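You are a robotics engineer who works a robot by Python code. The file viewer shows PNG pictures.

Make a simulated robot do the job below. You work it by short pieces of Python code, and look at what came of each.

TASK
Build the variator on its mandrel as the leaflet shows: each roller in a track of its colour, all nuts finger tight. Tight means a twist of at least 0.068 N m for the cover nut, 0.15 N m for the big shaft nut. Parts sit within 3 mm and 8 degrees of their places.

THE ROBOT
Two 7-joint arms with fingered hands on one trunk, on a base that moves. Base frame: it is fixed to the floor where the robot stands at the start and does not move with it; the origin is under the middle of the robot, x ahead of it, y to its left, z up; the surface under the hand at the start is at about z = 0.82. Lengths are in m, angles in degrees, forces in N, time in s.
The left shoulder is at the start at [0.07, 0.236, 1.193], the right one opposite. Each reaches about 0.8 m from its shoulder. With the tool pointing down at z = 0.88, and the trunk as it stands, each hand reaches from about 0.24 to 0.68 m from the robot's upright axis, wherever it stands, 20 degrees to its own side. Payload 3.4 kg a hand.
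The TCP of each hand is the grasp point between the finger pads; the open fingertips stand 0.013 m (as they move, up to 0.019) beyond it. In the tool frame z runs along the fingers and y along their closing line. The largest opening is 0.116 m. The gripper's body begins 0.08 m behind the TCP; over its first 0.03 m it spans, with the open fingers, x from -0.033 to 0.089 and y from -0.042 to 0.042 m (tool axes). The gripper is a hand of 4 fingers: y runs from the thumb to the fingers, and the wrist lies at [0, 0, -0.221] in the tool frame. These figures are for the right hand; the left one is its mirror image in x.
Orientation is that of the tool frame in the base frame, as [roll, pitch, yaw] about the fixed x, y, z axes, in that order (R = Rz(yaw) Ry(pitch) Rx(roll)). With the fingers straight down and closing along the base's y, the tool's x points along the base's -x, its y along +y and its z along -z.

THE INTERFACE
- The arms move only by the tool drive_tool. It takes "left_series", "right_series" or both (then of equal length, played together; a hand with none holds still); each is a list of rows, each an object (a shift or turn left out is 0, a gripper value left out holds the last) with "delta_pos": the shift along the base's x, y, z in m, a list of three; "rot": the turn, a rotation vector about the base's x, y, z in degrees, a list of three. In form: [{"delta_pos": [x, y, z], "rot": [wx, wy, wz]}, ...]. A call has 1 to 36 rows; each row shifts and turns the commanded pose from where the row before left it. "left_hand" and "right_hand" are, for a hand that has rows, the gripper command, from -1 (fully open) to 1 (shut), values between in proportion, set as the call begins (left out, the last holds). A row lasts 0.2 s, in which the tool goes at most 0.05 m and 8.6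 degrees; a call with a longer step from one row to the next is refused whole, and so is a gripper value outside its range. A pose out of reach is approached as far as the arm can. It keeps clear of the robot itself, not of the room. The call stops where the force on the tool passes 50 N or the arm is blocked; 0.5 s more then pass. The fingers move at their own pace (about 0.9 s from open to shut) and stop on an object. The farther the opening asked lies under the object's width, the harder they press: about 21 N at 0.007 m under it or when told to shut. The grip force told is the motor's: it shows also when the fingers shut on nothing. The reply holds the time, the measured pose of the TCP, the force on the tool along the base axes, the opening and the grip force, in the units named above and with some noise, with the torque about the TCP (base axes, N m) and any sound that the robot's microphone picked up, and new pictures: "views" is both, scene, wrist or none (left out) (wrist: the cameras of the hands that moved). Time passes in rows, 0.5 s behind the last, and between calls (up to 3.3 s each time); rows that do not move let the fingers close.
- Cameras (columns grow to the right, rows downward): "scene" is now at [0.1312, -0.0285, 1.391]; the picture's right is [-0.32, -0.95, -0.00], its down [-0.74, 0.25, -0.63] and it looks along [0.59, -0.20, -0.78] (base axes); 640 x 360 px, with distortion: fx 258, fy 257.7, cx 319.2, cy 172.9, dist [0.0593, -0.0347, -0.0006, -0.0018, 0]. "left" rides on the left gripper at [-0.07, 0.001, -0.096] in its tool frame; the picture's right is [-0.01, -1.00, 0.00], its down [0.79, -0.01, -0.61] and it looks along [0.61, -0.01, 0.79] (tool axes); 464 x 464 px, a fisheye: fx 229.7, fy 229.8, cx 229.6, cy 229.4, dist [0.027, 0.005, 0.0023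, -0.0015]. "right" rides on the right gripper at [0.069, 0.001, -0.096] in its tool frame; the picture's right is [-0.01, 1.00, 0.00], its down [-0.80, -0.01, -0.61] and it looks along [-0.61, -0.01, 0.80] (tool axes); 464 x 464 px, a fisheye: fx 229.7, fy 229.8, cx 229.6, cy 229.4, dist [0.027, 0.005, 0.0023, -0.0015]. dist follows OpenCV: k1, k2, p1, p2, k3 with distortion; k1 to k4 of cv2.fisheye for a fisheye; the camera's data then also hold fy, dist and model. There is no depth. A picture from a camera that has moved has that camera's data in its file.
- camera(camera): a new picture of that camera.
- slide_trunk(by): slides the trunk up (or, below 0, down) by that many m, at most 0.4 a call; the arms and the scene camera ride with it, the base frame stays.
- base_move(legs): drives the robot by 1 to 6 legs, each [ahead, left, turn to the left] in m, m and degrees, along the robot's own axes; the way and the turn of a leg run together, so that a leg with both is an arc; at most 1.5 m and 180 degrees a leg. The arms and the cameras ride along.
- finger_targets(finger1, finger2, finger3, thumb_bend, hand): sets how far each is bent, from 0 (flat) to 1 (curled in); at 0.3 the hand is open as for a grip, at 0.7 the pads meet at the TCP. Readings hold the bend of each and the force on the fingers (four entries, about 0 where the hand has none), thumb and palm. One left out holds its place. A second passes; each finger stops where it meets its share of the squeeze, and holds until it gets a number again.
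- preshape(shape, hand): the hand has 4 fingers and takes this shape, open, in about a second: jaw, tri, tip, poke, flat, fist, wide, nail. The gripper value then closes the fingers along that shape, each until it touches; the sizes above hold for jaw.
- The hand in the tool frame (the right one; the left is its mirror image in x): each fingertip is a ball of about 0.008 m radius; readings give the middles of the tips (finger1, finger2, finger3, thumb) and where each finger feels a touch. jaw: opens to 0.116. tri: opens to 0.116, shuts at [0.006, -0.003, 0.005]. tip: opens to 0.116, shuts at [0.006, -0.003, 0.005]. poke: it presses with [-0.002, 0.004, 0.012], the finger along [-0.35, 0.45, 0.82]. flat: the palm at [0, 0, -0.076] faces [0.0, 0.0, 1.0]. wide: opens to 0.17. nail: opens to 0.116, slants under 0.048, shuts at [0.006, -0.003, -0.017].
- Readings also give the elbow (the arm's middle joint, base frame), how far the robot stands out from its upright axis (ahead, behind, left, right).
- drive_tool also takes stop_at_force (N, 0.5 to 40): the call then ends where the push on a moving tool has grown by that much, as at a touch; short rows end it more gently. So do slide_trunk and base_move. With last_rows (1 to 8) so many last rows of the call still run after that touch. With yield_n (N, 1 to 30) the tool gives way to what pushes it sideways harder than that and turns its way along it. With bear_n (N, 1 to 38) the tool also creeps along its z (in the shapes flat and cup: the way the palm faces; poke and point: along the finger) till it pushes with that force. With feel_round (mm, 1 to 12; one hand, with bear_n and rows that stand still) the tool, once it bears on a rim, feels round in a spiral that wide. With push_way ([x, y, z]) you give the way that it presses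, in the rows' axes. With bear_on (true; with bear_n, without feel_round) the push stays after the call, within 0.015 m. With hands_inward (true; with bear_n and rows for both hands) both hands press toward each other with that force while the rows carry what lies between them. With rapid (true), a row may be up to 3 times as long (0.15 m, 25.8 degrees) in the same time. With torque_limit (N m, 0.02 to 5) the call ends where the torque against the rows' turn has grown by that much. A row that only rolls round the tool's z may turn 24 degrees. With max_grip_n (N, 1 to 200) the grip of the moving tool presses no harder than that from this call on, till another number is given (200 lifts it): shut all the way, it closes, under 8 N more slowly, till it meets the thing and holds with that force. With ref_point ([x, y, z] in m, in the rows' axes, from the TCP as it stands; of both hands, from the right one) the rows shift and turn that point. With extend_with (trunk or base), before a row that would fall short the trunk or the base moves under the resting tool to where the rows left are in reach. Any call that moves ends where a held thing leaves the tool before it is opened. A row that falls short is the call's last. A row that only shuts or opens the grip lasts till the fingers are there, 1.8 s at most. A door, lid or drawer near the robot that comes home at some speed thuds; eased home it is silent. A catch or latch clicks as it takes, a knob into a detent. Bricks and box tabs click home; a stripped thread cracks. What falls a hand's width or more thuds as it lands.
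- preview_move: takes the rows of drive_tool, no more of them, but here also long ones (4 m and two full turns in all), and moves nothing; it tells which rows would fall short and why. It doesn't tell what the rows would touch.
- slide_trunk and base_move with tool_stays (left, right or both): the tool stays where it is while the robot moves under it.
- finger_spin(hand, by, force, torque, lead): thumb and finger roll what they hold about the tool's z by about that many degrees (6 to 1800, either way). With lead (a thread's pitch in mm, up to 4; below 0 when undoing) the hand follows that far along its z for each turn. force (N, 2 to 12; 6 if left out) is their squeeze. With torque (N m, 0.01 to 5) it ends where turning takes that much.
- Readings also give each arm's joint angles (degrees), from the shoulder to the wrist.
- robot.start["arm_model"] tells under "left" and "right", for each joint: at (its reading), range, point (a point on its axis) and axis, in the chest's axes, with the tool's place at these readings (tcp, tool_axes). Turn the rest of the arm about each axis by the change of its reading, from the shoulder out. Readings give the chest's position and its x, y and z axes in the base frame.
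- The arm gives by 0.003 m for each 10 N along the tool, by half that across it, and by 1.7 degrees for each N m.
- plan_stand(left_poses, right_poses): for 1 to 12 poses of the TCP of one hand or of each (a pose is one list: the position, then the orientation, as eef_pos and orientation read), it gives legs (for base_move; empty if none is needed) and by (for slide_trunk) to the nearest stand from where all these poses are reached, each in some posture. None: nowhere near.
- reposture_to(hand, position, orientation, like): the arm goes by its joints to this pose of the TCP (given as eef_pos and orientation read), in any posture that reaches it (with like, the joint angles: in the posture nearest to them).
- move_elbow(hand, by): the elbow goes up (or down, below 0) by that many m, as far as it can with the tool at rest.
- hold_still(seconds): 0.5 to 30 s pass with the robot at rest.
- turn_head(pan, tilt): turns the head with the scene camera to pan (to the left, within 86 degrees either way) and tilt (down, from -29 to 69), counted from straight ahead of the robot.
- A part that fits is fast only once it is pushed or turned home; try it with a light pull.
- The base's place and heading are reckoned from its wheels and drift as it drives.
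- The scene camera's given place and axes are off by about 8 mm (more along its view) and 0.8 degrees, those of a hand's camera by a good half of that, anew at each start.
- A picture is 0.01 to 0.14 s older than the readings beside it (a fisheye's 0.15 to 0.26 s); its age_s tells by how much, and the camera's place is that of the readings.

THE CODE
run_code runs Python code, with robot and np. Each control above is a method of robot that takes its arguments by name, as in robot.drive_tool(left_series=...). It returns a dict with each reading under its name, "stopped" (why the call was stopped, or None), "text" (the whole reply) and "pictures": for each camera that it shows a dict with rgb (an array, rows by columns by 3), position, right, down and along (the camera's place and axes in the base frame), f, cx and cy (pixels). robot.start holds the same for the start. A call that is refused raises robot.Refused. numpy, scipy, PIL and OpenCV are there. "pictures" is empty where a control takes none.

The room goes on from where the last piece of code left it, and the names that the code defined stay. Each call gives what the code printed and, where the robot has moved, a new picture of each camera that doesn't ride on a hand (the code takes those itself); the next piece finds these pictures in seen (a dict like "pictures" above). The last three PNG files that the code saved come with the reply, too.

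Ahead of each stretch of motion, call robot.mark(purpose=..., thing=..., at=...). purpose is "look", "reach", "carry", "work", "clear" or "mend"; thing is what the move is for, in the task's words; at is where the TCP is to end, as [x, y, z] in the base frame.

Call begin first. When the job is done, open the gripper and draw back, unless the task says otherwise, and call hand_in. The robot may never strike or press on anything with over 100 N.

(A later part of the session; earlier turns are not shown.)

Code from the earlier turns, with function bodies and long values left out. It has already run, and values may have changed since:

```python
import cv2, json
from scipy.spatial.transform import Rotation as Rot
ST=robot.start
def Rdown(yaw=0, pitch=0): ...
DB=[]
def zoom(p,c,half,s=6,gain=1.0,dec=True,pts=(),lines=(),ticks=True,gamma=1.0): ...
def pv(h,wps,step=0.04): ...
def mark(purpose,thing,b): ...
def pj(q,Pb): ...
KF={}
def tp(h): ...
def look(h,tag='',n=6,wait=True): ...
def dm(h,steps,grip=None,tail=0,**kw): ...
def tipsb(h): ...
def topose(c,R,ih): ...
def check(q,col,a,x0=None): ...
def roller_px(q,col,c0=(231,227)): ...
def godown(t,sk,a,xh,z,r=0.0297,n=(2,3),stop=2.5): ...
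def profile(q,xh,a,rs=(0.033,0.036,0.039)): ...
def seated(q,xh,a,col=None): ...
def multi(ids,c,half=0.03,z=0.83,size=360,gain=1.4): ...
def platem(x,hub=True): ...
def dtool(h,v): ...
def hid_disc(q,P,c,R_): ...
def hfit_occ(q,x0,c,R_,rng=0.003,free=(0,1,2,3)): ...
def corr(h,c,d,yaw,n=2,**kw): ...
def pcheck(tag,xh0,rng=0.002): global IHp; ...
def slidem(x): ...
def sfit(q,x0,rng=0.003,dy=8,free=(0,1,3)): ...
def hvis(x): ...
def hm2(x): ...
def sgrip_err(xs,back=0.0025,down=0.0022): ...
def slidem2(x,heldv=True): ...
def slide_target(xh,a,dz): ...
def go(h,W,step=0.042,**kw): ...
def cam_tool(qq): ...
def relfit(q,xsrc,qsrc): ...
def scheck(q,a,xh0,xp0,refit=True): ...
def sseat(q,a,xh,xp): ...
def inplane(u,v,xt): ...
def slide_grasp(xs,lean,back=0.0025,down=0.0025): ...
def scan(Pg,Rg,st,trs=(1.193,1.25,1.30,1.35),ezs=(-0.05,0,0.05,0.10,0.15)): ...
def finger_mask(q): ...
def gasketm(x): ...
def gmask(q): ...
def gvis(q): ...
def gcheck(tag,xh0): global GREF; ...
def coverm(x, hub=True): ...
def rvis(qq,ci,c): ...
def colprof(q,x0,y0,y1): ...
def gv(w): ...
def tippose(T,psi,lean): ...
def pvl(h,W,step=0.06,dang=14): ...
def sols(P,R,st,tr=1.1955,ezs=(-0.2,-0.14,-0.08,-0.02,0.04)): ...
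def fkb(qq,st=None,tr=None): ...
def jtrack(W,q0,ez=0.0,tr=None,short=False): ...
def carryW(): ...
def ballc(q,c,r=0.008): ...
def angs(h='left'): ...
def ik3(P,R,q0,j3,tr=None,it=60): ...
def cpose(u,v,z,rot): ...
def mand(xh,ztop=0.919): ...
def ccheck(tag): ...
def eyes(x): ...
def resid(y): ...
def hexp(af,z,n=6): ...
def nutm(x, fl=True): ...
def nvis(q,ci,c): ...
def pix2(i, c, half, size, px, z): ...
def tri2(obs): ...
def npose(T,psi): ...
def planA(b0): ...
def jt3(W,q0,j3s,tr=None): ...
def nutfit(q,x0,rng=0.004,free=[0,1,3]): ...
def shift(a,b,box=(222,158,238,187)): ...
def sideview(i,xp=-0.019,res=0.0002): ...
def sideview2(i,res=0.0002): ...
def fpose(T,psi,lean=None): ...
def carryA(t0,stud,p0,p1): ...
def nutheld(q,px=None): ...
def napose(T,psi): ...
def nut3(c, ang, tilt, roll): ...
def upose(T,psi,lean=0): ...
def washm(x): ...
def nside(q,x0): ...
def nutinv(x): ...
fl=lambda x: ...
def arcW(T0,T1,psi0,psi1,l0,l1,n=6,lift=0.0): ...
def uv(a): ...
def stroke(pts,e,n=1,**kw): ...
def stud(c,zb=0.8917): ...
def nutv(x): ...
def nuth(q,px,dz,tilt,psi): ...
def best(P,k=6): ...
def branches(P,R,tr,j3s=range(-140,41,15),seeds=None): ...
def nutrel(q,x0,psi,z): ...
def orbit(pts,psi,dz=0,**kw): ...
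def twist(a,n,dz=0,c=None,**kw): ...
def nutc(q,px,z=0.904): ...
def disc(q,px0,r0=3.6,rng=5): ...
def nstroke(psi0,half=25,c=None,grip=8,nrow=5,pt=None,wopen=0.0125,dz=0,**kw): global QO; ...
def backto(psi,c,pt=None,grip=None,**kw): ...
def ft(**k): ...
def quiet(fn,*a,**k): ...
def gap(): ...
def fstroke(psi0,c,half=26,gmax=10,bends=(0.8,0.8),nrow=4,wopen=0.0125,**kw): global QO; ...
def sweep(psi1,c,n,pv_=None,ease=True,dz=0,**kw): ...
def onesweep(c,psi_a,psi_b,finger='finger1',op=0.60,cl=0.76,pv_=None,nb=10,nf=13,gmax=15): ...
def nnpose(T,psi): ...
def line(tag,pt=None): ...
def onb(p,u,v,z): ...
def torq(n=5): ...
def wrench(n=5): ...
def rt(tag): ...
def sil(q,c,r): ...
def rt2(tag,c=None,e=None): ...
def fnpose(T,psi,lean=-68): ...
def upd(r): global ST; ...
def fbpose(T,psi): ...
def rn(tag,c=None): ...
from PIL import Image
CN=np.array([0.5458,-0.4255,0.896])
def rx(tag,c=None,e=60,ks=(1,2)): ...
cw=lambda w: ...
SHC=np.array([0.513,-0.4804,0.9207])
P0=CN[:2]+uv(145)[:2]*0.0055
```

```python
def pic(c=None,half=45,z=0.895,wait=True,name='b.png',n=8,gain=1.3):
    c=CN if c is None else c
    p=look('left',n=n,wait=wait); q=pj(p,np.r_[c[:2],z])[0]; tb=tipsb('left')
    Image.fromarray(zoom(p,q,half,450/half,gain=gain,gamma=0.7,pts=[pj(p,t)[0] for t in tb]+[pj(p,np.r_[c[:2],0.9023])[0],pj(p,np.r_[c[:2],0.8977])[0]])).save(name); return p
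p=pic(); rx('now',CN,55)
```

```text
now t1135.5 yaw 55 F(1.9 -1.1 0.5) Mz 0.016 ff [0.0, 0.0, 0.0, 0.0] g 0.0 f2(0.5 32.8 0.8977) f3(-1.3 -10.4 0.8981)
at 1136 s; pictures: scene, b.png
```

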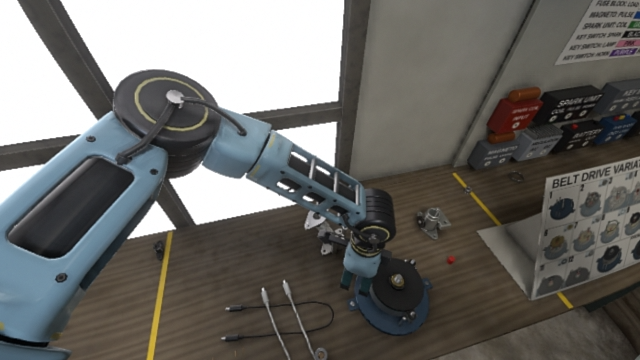

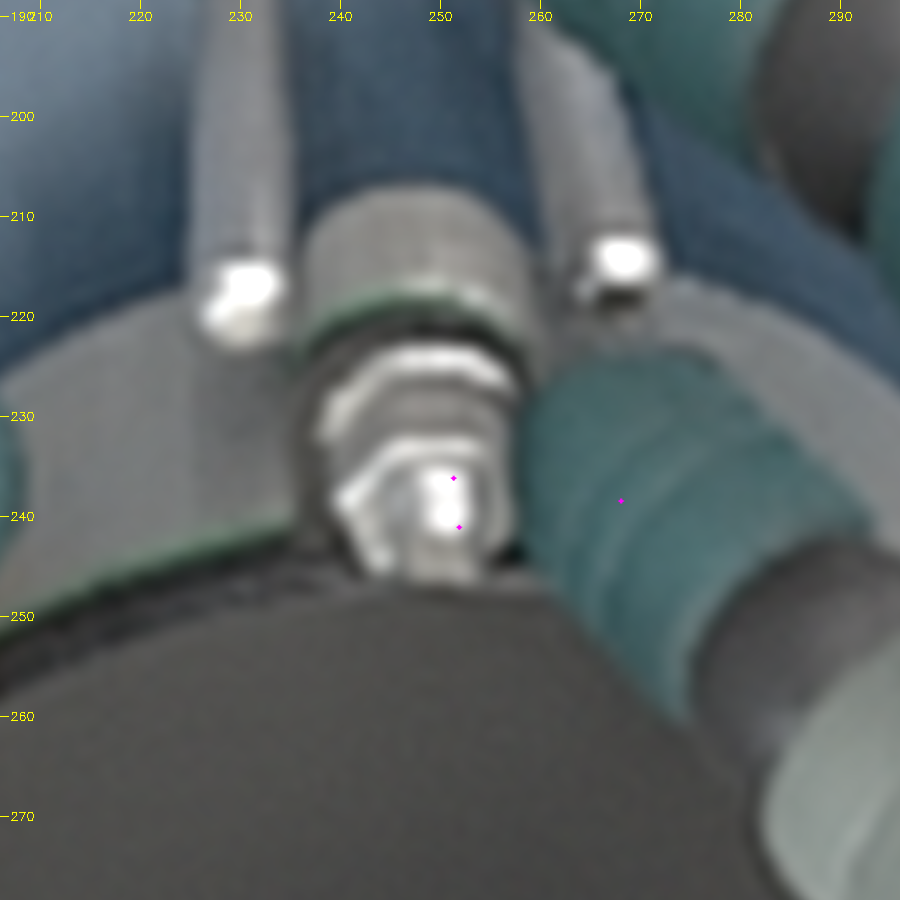

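```python
CN=np.array([0.5447,-0.4255,0.896])
def rtz(r,t,z=0,e=60): return np.r_[uv(e)[:2]*r+uv(e+90)[:2]*t,0]*1e-3+[0,0,z*1e-3]
mark('reach','cover nut',[0.56,-0.39,0.901])
rx('start',CN,55)
quiet(dm,'left',[(rtz(8,-3,0,55),0,1),(rtz(10,6,-1,55),0,1),(rtz(0,8,-0.5,55),0,1)],tail=3); KF.clear(); rx('outer',CN,55)
for k in range(8):
    quiet(dm,'left',[(rtz(-1,0,0,55),0,1)],tail=2); KF.clear(); F=rx('r-%d'%(k+1),CN,55,ks=(2,))
    if np.linalg.norm(F)>4: break
p=pic()
```

```text
start t1135.5 yaw 55 F(1.9 -1.1 0.5) Mz 0.017 ff [0.0, 0.0, 0.0, 0.0] g 0.0 f2(1.1 31.9 0.8977) f3(-0.7 -11.3 0.8981) 
outer t1136.8 yaw 55 F(-0.0 0.3 -0.2) Mz -0.037 ff [0.0, 0.1, 0.0, 0.1] g 0.0 f2(20.4 43.4 0.8949) f3(19.5 1.1 0.8954) 
r-1 t1137.5 yaw 55 F(-0.1 0.0 0.0) Mz 0.032 ff [0.0, 0.0, 0.0, 0.1] g 0.1 f3(16.3 1.7 0.8958) 
r-2 t1138.5 yaw 55 F(0.1 0.1 0.1) Mz 0.031 ff [0.0, 0.1, 0.0, 0.1] g 0.1 f3(15.4 0.8 0.8953) 
r-3 t1139.2 yaw 55 F(-0.1 -0.5 -0.1) Mz -0.037 ff [0.0, 0.1, 0.1, 0.1] g 0.1 f3(15.8 0.4 0.8954) 
r-4 t1139.9 yaw 55 F(0.1 0.4 -0.1) Mz -0.019 ff [0.0, 0.0, 0.0, 0.0] g 0.0 f3(15.5 0.5 0.8959) 
r-5 t1140.6 yaw 55 F(-0.3 -0.2 0.0) Mz -0.002 ff [0.0, 0.1, 0.1, 0.0] g 0.0 f3(13.7 0.1 0.8965) 
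r-6 t1141.3 yaw 55 F(0.5 0.1 -0.5) Mz -0.008 ff [0.1, 0.1, 0.0, 0.0] g 0.1 f3(12.0 0.7 0.8975) 
r-7 t1142.0 yaw 55 F(1.8 -0.3 0.6) Mz -0.040 ff [0.0, 0.0, 0.1, 0.0] g 0.0 f3(11.5 0.6 0.8959) 
r-8 t1142.7 yaw 55 F(2.4 0.2 0.4) Mz 0.062 ff [0.0, 0.0, 0.0, 0.0] g 0.0 f3(10.7 1.4 0.8959)
at 1144 s; pictures: scene, b.png
```

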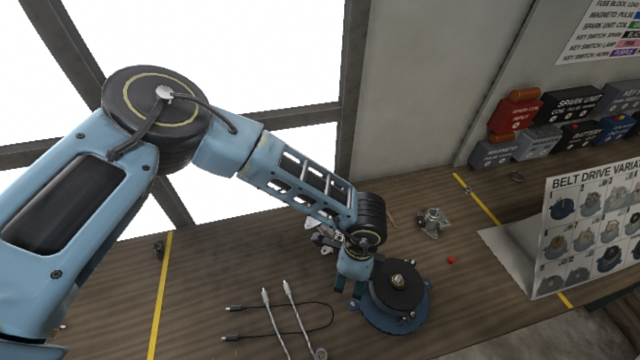

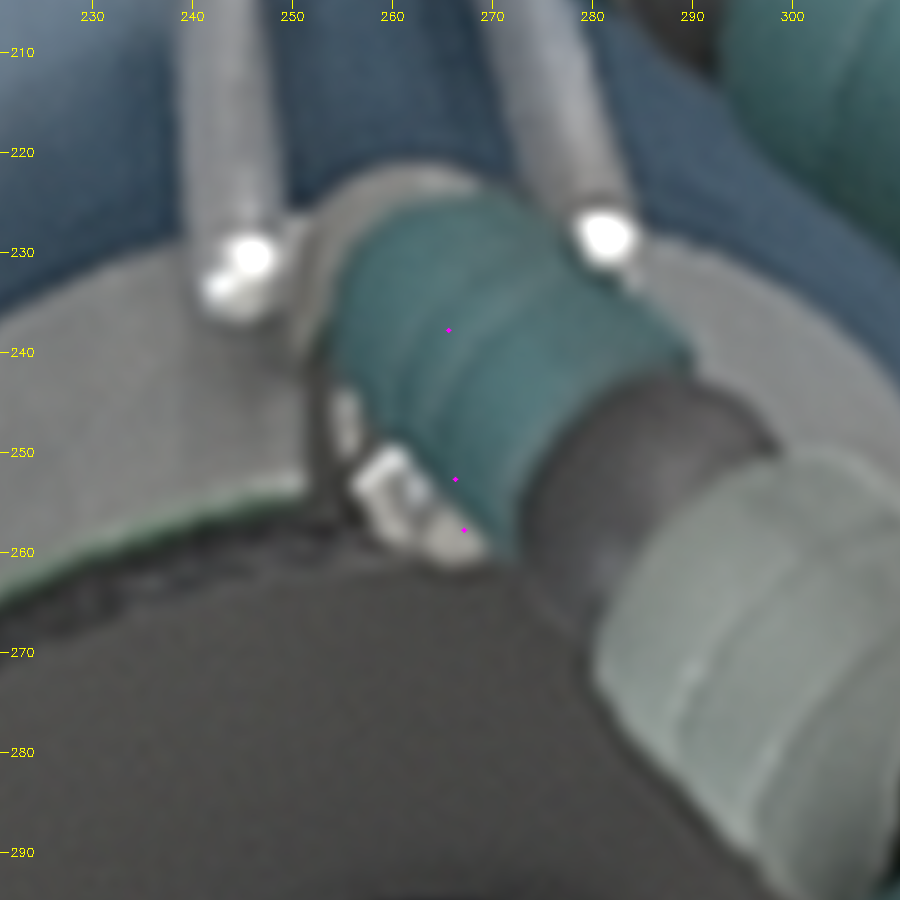

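```python
n=0;last=None
for p in DB:
    st=p.get('st',{}) if isinstance(p,dict) else {}
    if 'left_fingertips' not in st or st.get('t',0)<330 or st['t']==last: continue
    last=st['t']
    F=np.array(st.get('left_mean force',st['left_contact_force'])); tc=st.get('left_touch')
    if tc is None and np.linalg.norm(F)<2.5: continue
    R=Rot.from_euler('xyz',st['left_orientation'],degrees=True); T=np.array(st['left_fingertips']); ff=st['left_finger forces']
    s='' if tc is None else ' '.join('f%d[%.0f %.0f %.0f]'%((k+1,)+tuple((np.array(tc[k])-T[k])*1e3)) for k in range(4) if tc[k] is not None)
    z=(np.array(st['left_eef_pos'])+R.apply(T))[:,2].min()
    print(p['id'],st['t'],st['left_shape'],'lean %.0f'%np.degrees(np.arccos(-R.apply([0,0,1])[2])),'z %.4f'%z,'Ft',np.round(R.inv().apply(F),1),'g',st['left_gripper_force'],[ff[0],ff[1],ff[2],ff[4]],s); n+=1
print(n)
```

```text
[ 0.4  0.1 -0.5] g 3.0 [0.0, 4.2, 4.3, 0.0] f2[1 -6 -1] f3[0 7 -2]
300 734.4 tip lean 74 z 0.9131 Ft [ 0.  -0.2  0.3] g 3.0 [0.0, 4.3, 4.2, 0.1] f2[0 -6 0] f3[1 6 -1]
301 737.8 tip lean 74 z 0.9015 Ft [-0.5  0.8  0.7] g 3.4 [0.0, 3.6, 2.6, 0.0] f2[-0 -6 0] f3[-0 5 0]
304 739.3 tip lean 74 z 0.9040 Ft [-0.7  0.1 -5.6] g 3.4 [0.0, 3.1, 4.7, 0.0] f2[2 -1 5] f3[0 2 5]
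308 762.3 tip lean 0 z 0.9019 Ft [ 0.5 -0.2 -0.1] g 4.0 [4.6, 0.1, 0.0, 4.8] f1[0 -5 -0] f4[-1 5 -1]
309 765.6 tip lean 0 z 0.9031 Ft [ 0.2  0.1 -0.1] g 0.2 [0.1, 0.0, 0.1, 0.6] f4[3 7 2]
310 767.0 tip lean 0 z 0.9026 Ft [0.2 0.1 0.5] g 0.1 [0.4, 0.0, 0.0, 0.1] f1[2 -7 2]
311 768.5 tip lean 0 z 0.9025 Ft [-0.3 -1.2 -0.4] g 3.6 [2.5, 0.0, 0.1, 3.9] f1[2 -6 1] f4[2 5 2]
312 770.1 tip lean 0 z 0.9028 Ft [-0.5 -0.6 -0.3] g 3.5 [2.2, 0.1, 0.0, 3.1] f1[1 -7 1] f4[0 6 2]
313 775.1 tip lean 0 z 0.9018 Ft [-0.2 -0.1 -0.3] g 7.9 [6.5, 0.0, 0.0, 6.6] f1[-0 -6 0] f4[2 6 -0]
314 776.9 tip lean 0 z 0.9025 Ft [ 0.1 -1.7 -0.1] g 7.8 [6.4, 0.0, 0.0, 8.2] f1[-0 -7 0] f4[1 5 0]
315 780.9 tip lean 0 z 0.9016 Ft [-0.5 -0.8 -0. ] g 3.2 [5.3, 0.0, 0.1, 6.3] f1[1 -4 0] f4[-0 6 0]
316 785.1 tip lean 0 z 0.9028 Ft [ 0.7  0.6 -3.6] g 4.7 [2.8, 0.1, 0.1, 4.0] f1[1 -3 5] f4[1 2 5]
317 790.6 tip lean 0 z 0.9011 Ft [ 0.2 -1.1 -0.7] g 7.8 [7.0, 0.0, 0.1, 8.1] f1[1 -5 0] f4[1 5 2]
321 795.0 tip lean 0 z 0.8981 Ft [-0.1  0.2 -1.1] g 3.5 [5.2, 0.1, 0.0, 5.0] f1[0 -6 0] f4[0 6 0]
323 799.4 tip lean 0 z 0.9005 Ft [ 0.1 -1.8 -0.8] g 8.8 [5.7, 0.0, 0.0, 6.5] f1[1 -6 0] f4[1 6 1]
325 803.8 tip lean 0 z 0.8979 Ft [ 1.6 -0.5  0.2] g 7.3 [8.2, 0.0, 0.0, 8.3] f1[-0 -6 1] f4[1 4 -0]
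326 805.9 tip lean 0 z 0.8994 Ft [-0.4 -1.7  0.7] g 0.0 [0.0, 0.1, 0.0, 0.4] f4[2 7 1]
327 808.6 tip lean 0 z 0.9065 Ft [ 0.7  1.4 -4.1] g 8.4 [0.0, 0.1, 0.0, 0.1] 
330 812.5 fingers lean 0 z 0.8982 Ft [-0.2 -3.2 -0.1] g 12.7 [9.9, 0.0, 0.0, 15.8] f1[1 -5 -0] f4[1 5 1]
331 814.0 fingers lean 0 z 0.8982 Ft [ 2.1 -5.9 -0.8] g 13.3 [10.3, 0.0, 0.1, 16.8] f1[-0 -5 0] f4[1 6 -1]
333 820.6 fingers lean 1 z 0.9010 Ft [ 3.4 -2.7 -6.4] g 5.7 [3.8, 0.0, 0.0, 7.8] f1[0 -1 5] f4[3 0 8]
337 834.1 fingers lean 1 z 0.8975 Ft [-0.1  0.4 -0.1] g 0.4 [1.5, 0.0, 0.1, 0.1] f1[1 -6 0]
338 836.5 fingers lean 1 z 0.8983 Ft [ 2.   2.5 -0.1] g 1.0 [2.8, 0.0, 0.0, 0.0] f1[-1 -6 -0]
339 837.6 fingers lean 1 z 0.8985 Ft [ 1.6  3.  -0.1] g 1.8 [3.3, 0.0, 0.0, 0.0] f1[-1 -6 -0]
340 838.9 fingers lean 1 z 0.8989 Ft [ 2.8  2.8 -0.1] g 1.4 [2.9, 0.1, 0.0, 0.0] f1[-2 -7 1]
341 840.7 fingers lean 0 z 0.8989 Ft [1.2 2.8 0.5] g 1.2 [2.5, 0.0, 0.0, 0.0] f1[-2 -6 0]
342 849.1 fingers lean 1 z 0.8984 Ft [0.1 3.8 0.3] g 1.6 [3.3, 0.1, 0.1, 0.0] f1[-1 -6 0]
343 858.3 fingers lean 0 z 0.8996 Ft [2.3 5.3 1. ] g 2.3 [4.4, 0.0, 0.1, 0.1] f1[-2 -6 1]
344 866.9 fingers lean 1 z 0.9045 Ft [ 1.3  2.5 -3.7] g 2.6 [5.8, 0.0, 0.0, 0.0] f1[-0 -0 7]
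345 875.2 fingers lean 0 z 0.9030 Ft [ 0.9  2.2 -1.8] g 2.1 [4.4, 0.0, 0.0, 0.0] f1[1 -0 6]
346 883.7 fingers lean 1 z 0.9028 Ft [ 1.5  3.  -4.6] g 3.8 [6.8, 0.0, 0.1, 0.1] f1[1 -2 8]
350 890.5 tip lean 0 z 0.9001 Ft [  1.8  -0.7 -10.6] g 8.7 [0.0, 0.0, 0.0, 0.1] 
351 891.7 tip lean 0 z 0.9005 Ft [ -0.2  -1.3 -11. ] g 9.2 [1.6, 0.1, 0.1, 0.2] f1[3 -1 8]
352 893.1 tip lean 0 z 0.9025 Ft [-1.5  0.6 -4.8] g 6.8 [0.0, 0.1, 0.1, 0.0] 
355 905.4 nail lean 0 z 0.8993 Ft [ 0.5 -1.  -3.5] g 0.0 [0.1, 0.1, 0.1, 1.2] f4[0 3 9]
356 911.0 nail lean 0 z 0.9035 Ft [-0.  -0.  -1.1] g 5.3 [4.9, 0.0, 0.0, 4.8] f1[-2 -3 6] f4[-0 2 10]
357 912.4 nail lean 0 z 0.9028 Ft [-0.9 -1.8 -0.7] g 8.4 [6.3, 0.0, 0.1, 7.5] f1[-3 -3 7] f4[1 3 9]
358 913.8 nail lean 0 z 0.9026 Ft [ 1.5 -2.4 -1.9] g 7.4 [6.0, 0.0, 0.0, 8.7] f1[-2 -3 7] f4[0 3 9]
359 917.1 nail lean 1 z 0.9043 Ft [-1.2 -4.4 -4.5] g 8.1 [4.8, 0.0, 0.0, 12.3] f1[0 -4 9] f4[-1 5 7]
361 923.1 nail lean 0 z 0.9009 Ft [ 0.9 -0.6 -2.8] g 4.8 [6.1, 0.0, 0.1, 6.3] f1[-1 -1 8] f4[-1 4 6]
362 924.7 nail lean 1 z 0.9030 Ft [ 0.7 -0.2 -3.4] g 4.6 [0.5, 0.0, 0.1, 0.1] f1[1 -6 4]
363 926.2 nail lean 1 z 0.9027 Ft [ 1.4 -3.3 -5.8] g 5.1 [0.1, 0.1, 0.1, 0.1] 
366 934.9 tip lean 1 z 0.9003 Ft [ 1.8 -0.9 -6.7] g 5.3 [0.0, 0.0, 0.0, 0.2] 
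367 936.6 tip lean 1 z 0.8993 Ft [  3.4  -3.2 -14.6] g 4.9 [0.1, 0.0, 0.0, 0.2] f4[1 3 4]
368 937.3 tip lean 1 z 0.8993 Ft [ 1.2 -1.3 -2. ] g 0.1 [0.1, 0.1, 0.0, 0.2] 
369 938.9 tip lean 2 z 0.8993 Ft [  2.6   0.7 -15.4] g 5.2 [0.1, 0.0, 0.0, 0.0] 
370 940.4 tip lean 2 z 0.8994 Ft [ -3.5  -2.  -15.7] g 4.8 [0.0, 0.1, 0.0, 0.0] 
373 944.8 tip lean 1 z 0.8994 Ft [  2.8  -0.2 -10.8] g 3.5 [0.4, 0.0, 0.0, 0.0] f1[1 -6 4]
374 946.8 tip lean 2 z 0.8996 Ft [ -0.    0.3 -13.7] g 3.9 [0.0, 0.0, 0.1, 0.2] 
375 948.5 tip lean 2 z 0.8976 Ft [ -1.5   0.2 -15.9] g 3.9 [0.0, 0.0, 0.0, 0.0] 
376 950.5 tip lean 2 z 0.8975 Ft [ -1.1  -1.9 -16.2] g 4.3 [0.0, 0.0, 0.0, 0.0] 
377 951.5 tip lean 1 z 0.8987 Ft [-0.5  0.8 -2.8] g 0.1 [0.0, 0.0, 0.0, 0.1] 
379 954.3 tip lean 1 z 0.8998 Ft [ 2.7 -0.4 -8.4] g 3.9 [0.2, 0.0, 0.0, 0.4] f4[1 5 3]
381 959.2 tip lean 1 z 0.8945 Ft [ 2.8 -0.2 -9.7] g 3.4 [0.2, 0.1, 0.1, 0.1] 
382 965.6 tip lean 1 z 0.8928 Ft [  6.4  -0.8 -10.8] g 3.8 [0.0, 0.0, 0.0, 0.0] 
383 970.4 tip lean 1 z 0.8937 Ft [ 3.3 -1.2 -6.6] g 3.6 [0.2, 0.0, 0.1, 0.2] 
385 975.0 tip lean 1 z 0.8956 Ft [ 0.6 -1.6 -2.7] g 0.1 [0.1, 0.1, 0.0, 0.0] 
386 976.3 tip lean 1 z 0.8949 Ft [ 0.9 -2.3 -3.6] g 0.2 [0.1, 0.0, 0.0, 0.0] 
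387 978.4 tip lean 1 z 0.8949 Ft [ 1.3 -2.  -4.5] g 0.0 [0.0, 0.0, 0.0, 0.0] 
388 980.1 tip lean 1 z 0.8984 Ft [ 1.9 -2.9 -4. ] g 0.0 [0.1, 0.0, 0.0, 0.0] 
392 990.9 tip lean 74 z 0.8972 Ft [ -3.6  -1.9 -15.5] g 4.3 [0.1, 0.0, 0.0, 0.1] 
395 995.6 tip lean 74 z 0.8982 Ft [-0.  -2.4 -1.5] g 0.1 [0.0, 0.0, 0.0, 0.1] 
396 996.6 tip lean 74 z 0.8953 Ft [-2.3 -3.1 -4.8] g 0.1 [0.1, 0.0, 0.1, 0.0] 
397 997.7 tip lean 74 z 0.8961 Ft [-3.  -5.5 -5.3] g 0.1 [0.0, 0.0, 0.0, 0.0] 
398 998.6 tip lean 74 z 0.8962 Ft [-1.4 -3.7 -7.9] g 0.0 [0.1, 0.1, 1.1, 0.0] f3[-0 1 8]
399 999.8 tip lean 74 z 0.8964 Ft [-0.6 -2.  -4.8] g 0.0 [0.0, 0.0, 0.0, 0.0] 
405 1011.6 nail lean 68 z 0.9018 Ft [-3.8 -0.7 -5.5] g 4.9 [0.1, 0.0, 2.7, 0.1] f3[1 3 8]
407 1017.8 tip lean 68 z 0.9122 Ft [ 0.1 -0.3 -0. ] g 4.2 [0.0, 4.2, 4.7, 0.0] f2[-0 -6 -2] f3[-1 6 -0]
410 1022.9 tip lean 74 z 0.8921 Ft [-2.5 -1.5 -2.6] g 0.1 [0.0, 0.0, 0.1, 0.1] 
411 1024.0 tip lean 74 z 0.8940 Ft [-4.  -2.4 -5. ] g 0.0 [0.0, 0.0, 0.0, 0.1] 
412 1028.4 tip lean 74 z 0.8947 Ft [-6.8 -4.6 -7.4] g 0.0 [0.0, 0.1, 0.1, 0.0] 
413 1030.2 tip lean 74 z 0.8936 Ft [-4.  -4.2 -3.4] g 0.0 [0.0, 0.1, 2.5, 0.0] f3[-0 1 -2]
415 1038.6 tip lean 74 z 0.9007 Ft [-5.4 -0.2 -4.3] g 0.1 [0.1, 0.5, 0.3, 0.1] f2[5 2 7] f3[4 -2 10]
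419 1050.9 nail lean 0 z 0.9019 Ft [-1.9 -1.6 -3.7] g 7.9 [0.1, 0.0, 0.0, 0.0] 
420 1054.3 nail lean 1 z 0.8991 Ft [ -3.1  -3.1 -10.6] g 8.2 [0.0, 2.9, 3.8, 0.1] f2[-1 -4 9] f3[-1 2 8]
421 1055.5 nail lean 1 z 0.8964 Ft [ -2.2  -4.4 -12.9] g 7.5 [0.0, 2.8, 4.8, 0.1] f2[-2 -4 8] f3[-3 3 7]
422 1057.8 nail lean 1 z 0.8950 Ft [ -5.2  -3.6 -15.7] g 15.9 [0.0, 0.0, 3.8, 0.0] f3[-3 2 7]
423 1059.2 nail lean 1 z 0.8943 Ft [ -3.9  -5.2 -22.9] g 8.3 [0.0, 0.4, 10.0, 0.1] f3[-4 4 7]
424 1060.5 nail lean 0 z 0.9009 Ft [-1.  -0.5 -6.5] g 0.1 [0.0, 0.1, 0.0, 0.0] 
425 1061.8 nail lean 0 z 0.8944 Ft [ -1.    0.  -10.1] g 0.1 [0.1, 0.0, 0.0, 0.0] 
426 1066.8 nail lean 1 z 0.8973 Ft [-4.5 -2.3 -9.7] g 6.2 [0.0, 0.0, 0.1, 0.1] 
427 1067.6 nail lean 1 z 0.8935 Ft [ -4.9  -1.9 -10.9] g 6.4 [0.0, 1.5, 1.8, 0.1] f2[3 -5 6] f3[2 3 5]
428 1069.3 nail lean 0 z 0.8887 Ft [ 8.7 -4.1 -2.1] g 5.7 [0.0, 0.0, 0.1, 0.0] 
429 1070.3 nail lean 1 z 0.8914 Ft [ 6.8 -2.9 -6.6] g 6.0 [0.1, 0.0, 1.3, 0.0] f3[3 5 6]
431 1073.1 nail lean 1 z 0.8921 Ft [ 7.2 -2.4 -7.4] g 5.8 [0.1, 0.1, 0.0, 0.0] 
432 1073.8 nail lean 1 z 0.8916 Ft [ 6.7 -2.2 -7.3] g 5.5 [0.0, 0.0, 0.1, 0.0] 
433 1074.3 nail lean 1 z 0.8917 Ft [ 7.3 -2.6 -7.4] g 6.1 [0.0, 0.1, 0.1, 0.1] 
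437 1094.1 nail lean 0 z 0.8912 Ft [-9.1  1.2 -7.4] g 3.1 [0.0, 0.0, 0.0, 0.0] 
439 1143.3 tip lean 0 z 0.8940 Ft [-3.2 -0.3 -0.8] g 0.0 [0.0, 0.0, 0.1, 0.0] 
158
at 1144 s; pictures: none, as the robot has not moved
```

```python
def onepose(ball,psi,tip,roll=0):
    R=Rdown(psi)*Rot.from_euler('x',roll,degrees=True); return topose(ball,R,np.asarray(tip)),R
T1=np.array([-0.019,0.030,0.005]); T2=np.array([0.019,0.030,0.005]); T3=np.array([0.019,-0.030,0.005]); T4=np.array([-0.019,-0.030,0.005])
ball=np.r_[CN[:2],0.8965]+rtz(18,0)
for nm,psi,T in (('f1',-30,T1),('f2',-30,T2),('f3',150,T3),('f4',150,T4)):
    W=[onepose(ball+[0,0,0.025],(55+psi)/2,T),onepose(ball,psi,T)]
    print(nm,W[-1][0]); r=pv('left',W,0.042)
for p in DB:
    st=p.get('st',{}) if isinstance(p,dict) else {}
    if 'left_fingertips' in st and 560<st.get('t',0)<735:
        R=Rot.from_euler('xyz',st['left_orientation'],degrees=True); T=np.array(st['left_fingertips']); z=(np.array(st['left_eef_pos'])+R.apply(T))[:,2].min(); F=np.array(st.get('left_mean force',st['left_contact_force']))
        if z<0.831 and F[2]>1.5: print(p['id'],st['t'],st['left_shape'],'lean %.0f'%np.degrees(np.arccos(-R.apply([0,0,1])[2])),'z %.4f'%z,np.round(F,1),st['left_finger forces'],st.get('left_touch'))
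```

```text
f1 [ 0.5222 -0.4264  0.9015]
preview left : every row is in reach
f2 [ 0.5552 -0.4454  0.9015]
preview left : every row is in reach
f3 [ 0.5222 -0.4264  0.9015]
preview left : every row is in reach
f4 [ 0.5552 -0.4454  0.9015]
preview left : every row is in reach
239 609.4 tip lean 0 z 0.8296 [-0.  -0.2  2. ] [4.6, 0.0, 0.1, 0.0, 4.3, 0.1] [[-0.0195, 0.0064, 0.0059], None, None, [-0.0178, -0.0038, 0.0057]]
242 615.5 tip lean 1 z 0.8275 [0.9 0.3 4.4] [4.4, 0.0, 0.0, 0.1, 4.7, 0.0] [[-0.0197, 0.0079, 0.0075], None, None, [-0.0196, -0.0064, 0.0079]]
249 636.6 tip lean 64 z 0.8287 [-0.3 -0.1  1.6] [0.0, 5.0, 3.4, 0.0, 0.0, 0.0] [None, [0.0203, 0.0084, 0.0079], [0.019, -0.0041, 0.0043], None]
292 720.0 tip lean 74 z 0.8269 [-0.2  0.1  1.6] [0.0, 3.2, 3.5, 0.1, 0.0, 0.0] [None, [0.0186, 0.0043, 0.0045], [0.019, -0.0059, 0.0059], None]
293 721.4 tip lean 74 z 0.8266 [-0.1  0.2  4.4] [0.0, 4.0, 3.8, 0.0, 0.0, 0.1] [None, [0.0197, 0.0058, 0.0065], [0.0197, -0.0058, 0.0053], None]
295 725.0 tip lean 74 z 0.8267 [-0.1  0.4  4. ] [0.0, 2.8, 2.3, 0.0, 0.1, 0.0] [None, [0.0244, 0.0152, 0.0105], [0.024, -0.0145, 0.0104], None]
296 726.4 tip lean 74 z 0.8266 [ 0.7 -0.3  5.9] [0.1, 6.4, 7.0, 0.0, 0.1, 0.0] [None, [0.0211, 0.0078, 0.0085], [0.0205, -0.0072, 0.0085], None]
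at 1147 s; pictures: scene
```

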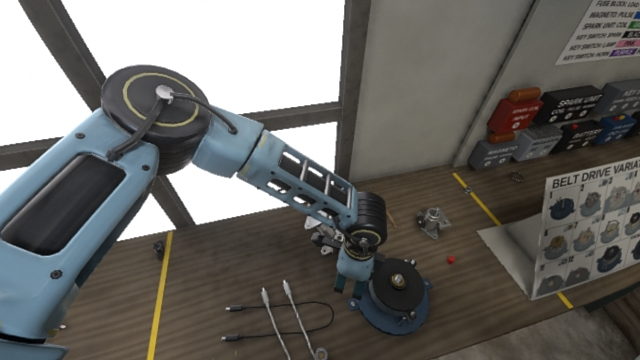

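```python
mark('reach','cover nut',[0.5222,-0.4264,0.9015])
quiet(dm,'left',[(rtz(5,0,6,55),0,1),(rtz(0,0,26,55),0,1)])
ft(finger1=0.55,finger2=0.0,finger3=0.0,thumb_bend=0.0); KF.clear()
T1=np.array(ST['left_fingertips'][0]); print(ST['left_bend'])
ball=np.r_[CN[:2],0.8965]+rtz(20,0)
go('left',[onepose(ball+[0,0,0.016],-30,T1)],tail=2); KF.clear(); rx('over',ks=(0,1,2,3))
p=pic(half=70)
```

```text
ft t=1149.4 ff [0.0, 0.0, 0.0, 0.0, 0.0, 0.0] tips [[-0.019, 0.029, 0.0041], [0.0191, 0.0466, 0.005], [0.019, -0.0481, 0.005], [-0.0191, -0.0723, -0.0009]] 
  >> stops so far: 1
[0.55, 0.43, 0.43, 0.34]
preview left : every row is in reach
left t=1153.1 at [ 0.5237 -0.4238  0.9166] yaw -30.0 tilt [0. 0.] F [-0.8  0.4  0.7] M [-0.01  0.04 -0.02] w 0.1077 g 0.0 j [  96    1 -120   92  -84   60   -7]
  >> stops so far: 1
over t1153.1 yaw -30 F(0.2 -0.4 -0.1) Mz -0.019 ff [0.0, 0.1, 0.1, 0.1] g 0.0 f1(19.2 0.7 0.9115) f2(71.0 39.2 0.9209) f3(-94.9 39.0 0.9224) f4(-102.5 0.7 0.9258)
at 1154 s; pictures: scene, b.png
```

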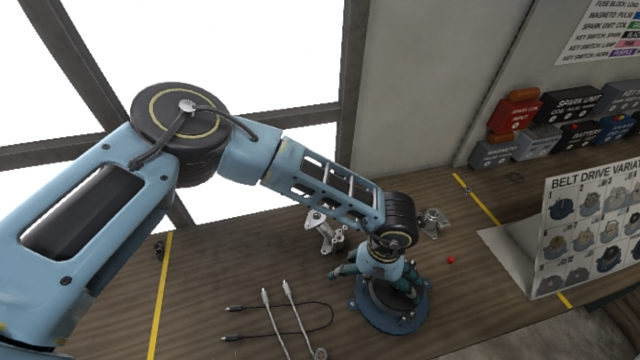

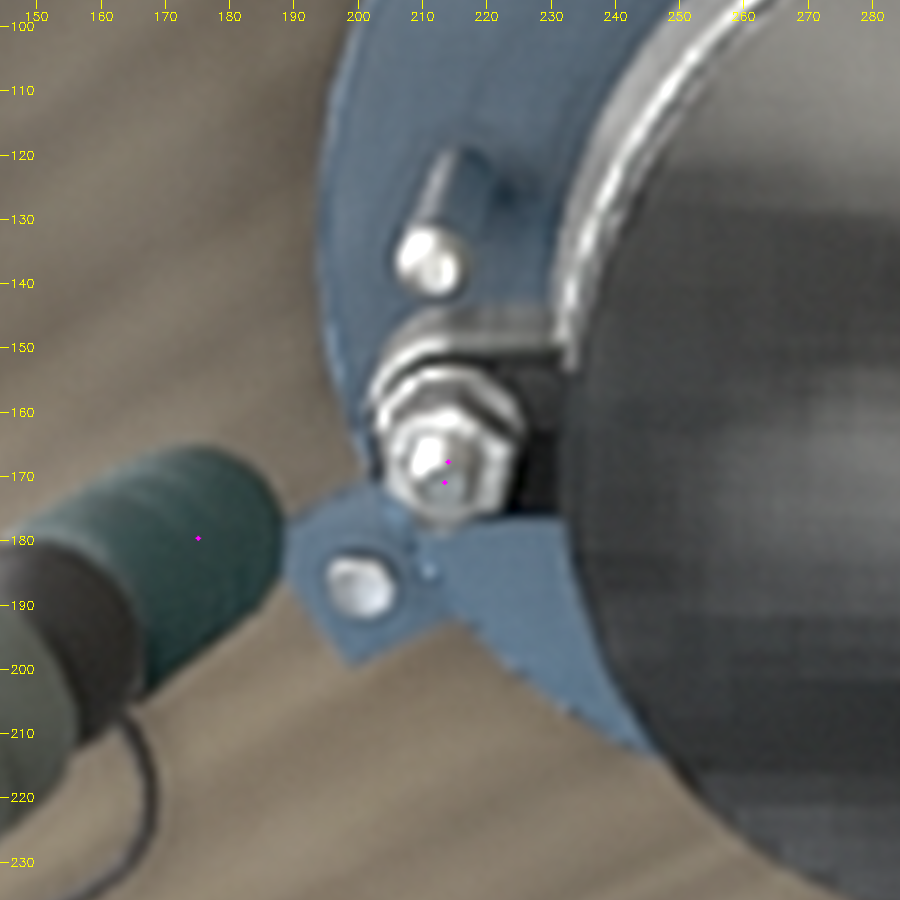

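```python
print(ST['left_bend'],ST['left_fingertips'])
mark('work','cover nut',[0.519,-0.432,0.9015])
quiet(dm,'left',[(rtz(-1,0,-8),0,1),(rtz(-2,-0.7,-7.3),0,2)],tail=2); KF.clear(); rx('beside',ks=(0,2,3))
for k in range(9):
    quiet(dm,'left',[(rtz(-1,0,0),0,1)],tail=2); KF.clear(); F=rx('r-%d'%(k+1),ks=(0,))
    if np.linalg.norm(F)>4: break
p=pic(half=40)
```

```text
[0.55, 0.1, 0.04, 0.0] [[-0.019, 0.029, 0.0041], [0.0189, 0.0844, -0.006], [0.019, -0.0898, -0.0088], [-0.019, -0.0926, -0.0105]]
beside t1155.3 yaw -30 F(-0.2 -0.1 0.1) Mz -0.015 ff [0.0, 0.0, 0.1, 0.0] g 0.1 f1(17.1 -0.6 0.8971) f3(-103.2 38.5 0.9126) f4(-104.6 -0.5 0.9114) 
r-1 t1156.1 yaw -30 F(-0.4 0.2 0.2) Mz 0.014 ff [0.0, 0.0, 0.1, 0.0] g 0.1 f1(15.2 -0.7 0.8964) 
r-2 t1156.8 yaw -30 F(-0.0 -0.2 -0.2) Mz 0.033 ff [0.0, 0.0, 0.1, 0.1] g 0.1 f1(13.8 -0.7 0.8960) 
r-3 t1157.5 yaw -30 F(0.1 -0.1 -0.2) Mz -0.032 ff [0.1, 0.0, 0.0, 0.0] g 0.0 f1(13.3 0.1 0.8968) 
r-4 t1158.2 yaw -30 F(0.2 0.3 -0.0) Mz -0.017 ff [0.0, 0.1, 0.0, 0.0] g 0.2 f1(13.3 0.1 0.8968) 
r-5 t1158.9 yaw -30 F(0.7 0.2 0.4) Mz -0.007 ff [0.1, 0.0, 0.0, 0.0] g 0.0 f1(12.9 0.1 0.8944) 
r-6 t1159.7 yaw -30 F(0.5 0.2 0.7) Mz -0.003 ff [0.0, 0.0, 0.0, 0.0] g 0.1 f1(13.1 0.7 0.8950) 
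r-7 t1160.4 yaw -30 F(1.2 -0.4 1.5) Mz -0.006 ff [0.1, 0.0, 0.0, 0.1] g 0.0 f1(11.5 0.3 0.8964) 
r-8 t1161.1 yaw -30 F(1.0 -0.2 1.4) Mz 0.016 ff [0.2, 0.1, 0.0, 0.1] g 0.2 f1(11.5 0.8 0.8959) 
r-9 t1162.0 yaw -30 F(2.0 -0.7 1.9) Mz -0.007 ff [0.1, 0.0, 0.1, 0.0] g 0.0 f1(10.7 2.1 0.8956)
at 1163 s; pictures: scene, b.png
```

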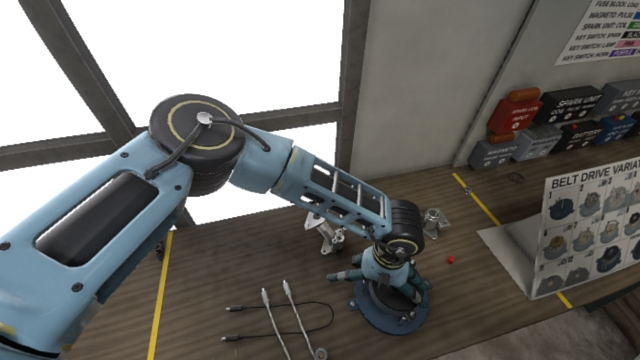

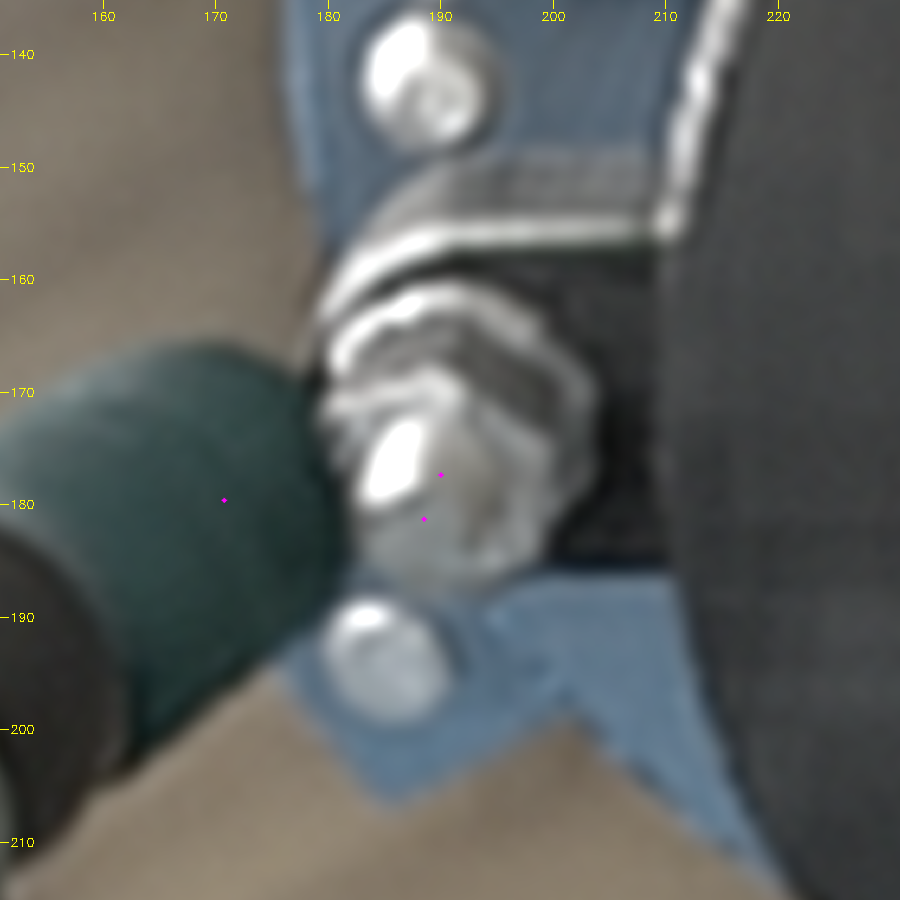

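```python
for k in range(4):
    quiet(dm,'left',[(rtz(-0.5,-0.3,0.8),0,1)],tail=2); KF.clear(); F=rx('up%d'%(k+1),ks=(0,))
    if ST['left_finger forces'][0]>1.0: break
p=pic(half=40)
```

```text
up1 t1167.1 yaw -30 F(1.4 -0.9 1.7) Mz -0.009 ff [0.0, 0.1, 0.0, 0.1] g 0.1 f1(10.4 0.4 0.8973) 
up2 t1167.8 yaw -30 F(2.1 -2.1 2.5) Mz -0.006 ff [0.3, 0.0, 0.0, 0.1] g 0.5 f1(11.0 -0.3 0.8980) 
up3 t1168.5 yaw -30 F(2.1 -2.5 0.6) Mz 0.038 ff [0.2, 0.0, 0.0, 0.1] g 0.3 f1(10.0 -0.5 0.8985) 
up4 t1169.2 yaw -30 F(2.1 -2.0 2.7) Mz 0.029 ff [0.3, 0.1, 0.0, 0.0] g 0.3 f1(10.0 -1.0 0.9003)
at 1170 s; pictures: scene, b.png
```

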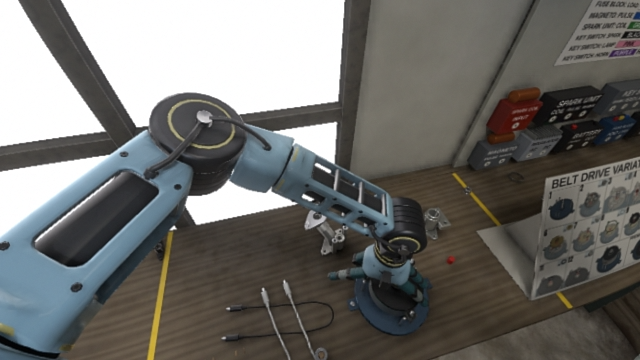

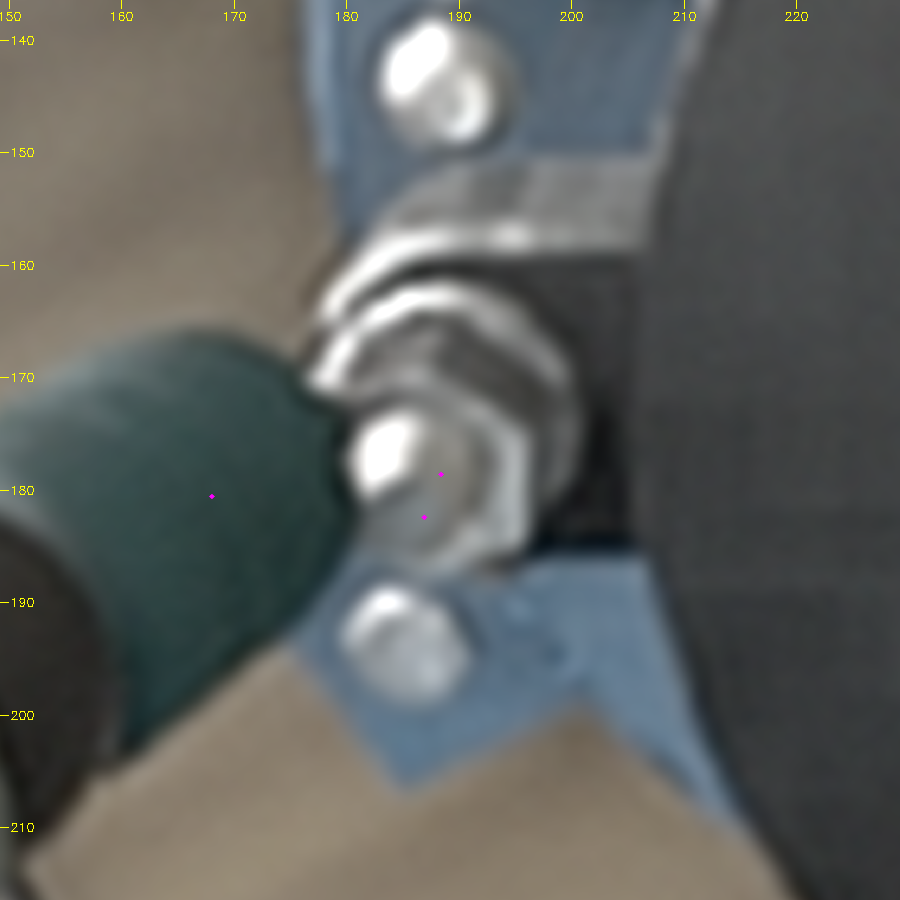

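```python
Fm,Mm=quiet(wrench,12)
T=np.array(ST['left_fingertips']); print(Fm,Mm,T[0],ST.get('left_touch'),ST['left_finger forces'])
Mb=Mm-np.cross(T[0],Fm); print('M about ball',Mb,'offset',np.cross(Fm,Mb)/(Fm@Fm)*1e3)
KF.clear(); rx('now',ks=(0,1,2,3))
p=look('left',n=8,wait=False); s=look('scene',n=8,wait=False)
Image.fromarray(cv2.resize(p['rgb'],(928,928),interpolation=cv2.INTER_CUBIC)).save('a.png')
c=pj(s,np.r_[SHC[:2],0.92])[0]
Image.fromarray(zoom(s,c,60,8,gain=1.2,gamma=0.8)).save('c.png')
```

```text
[-0.609   3.0905 -6.015 ] [-0.195  -0.1179 -0.0287] [-0.0191  0.0332  0.0059] None [0.0, 0.0, 0.0, 0.0, 0.0, 0.0]
M about ball [0.0229 0.0006 0.0101] offset [ 0.7555 -2.8579 -1.5449]
now t1176.3 yaw -30 F(1.8 -1.0 0.8) Mz -0.031 ff [0.0, 0.0, 0.0, 0.0] g 0.0 f1(11.0 -0.5 0.8986) f2(73.1 37.5 0.9185) f3(-113.4 38.7 0.9163) f4(-114.8 -0.2 0.9150)
at 1176 s; pictures: scene, a.png, c.png
```

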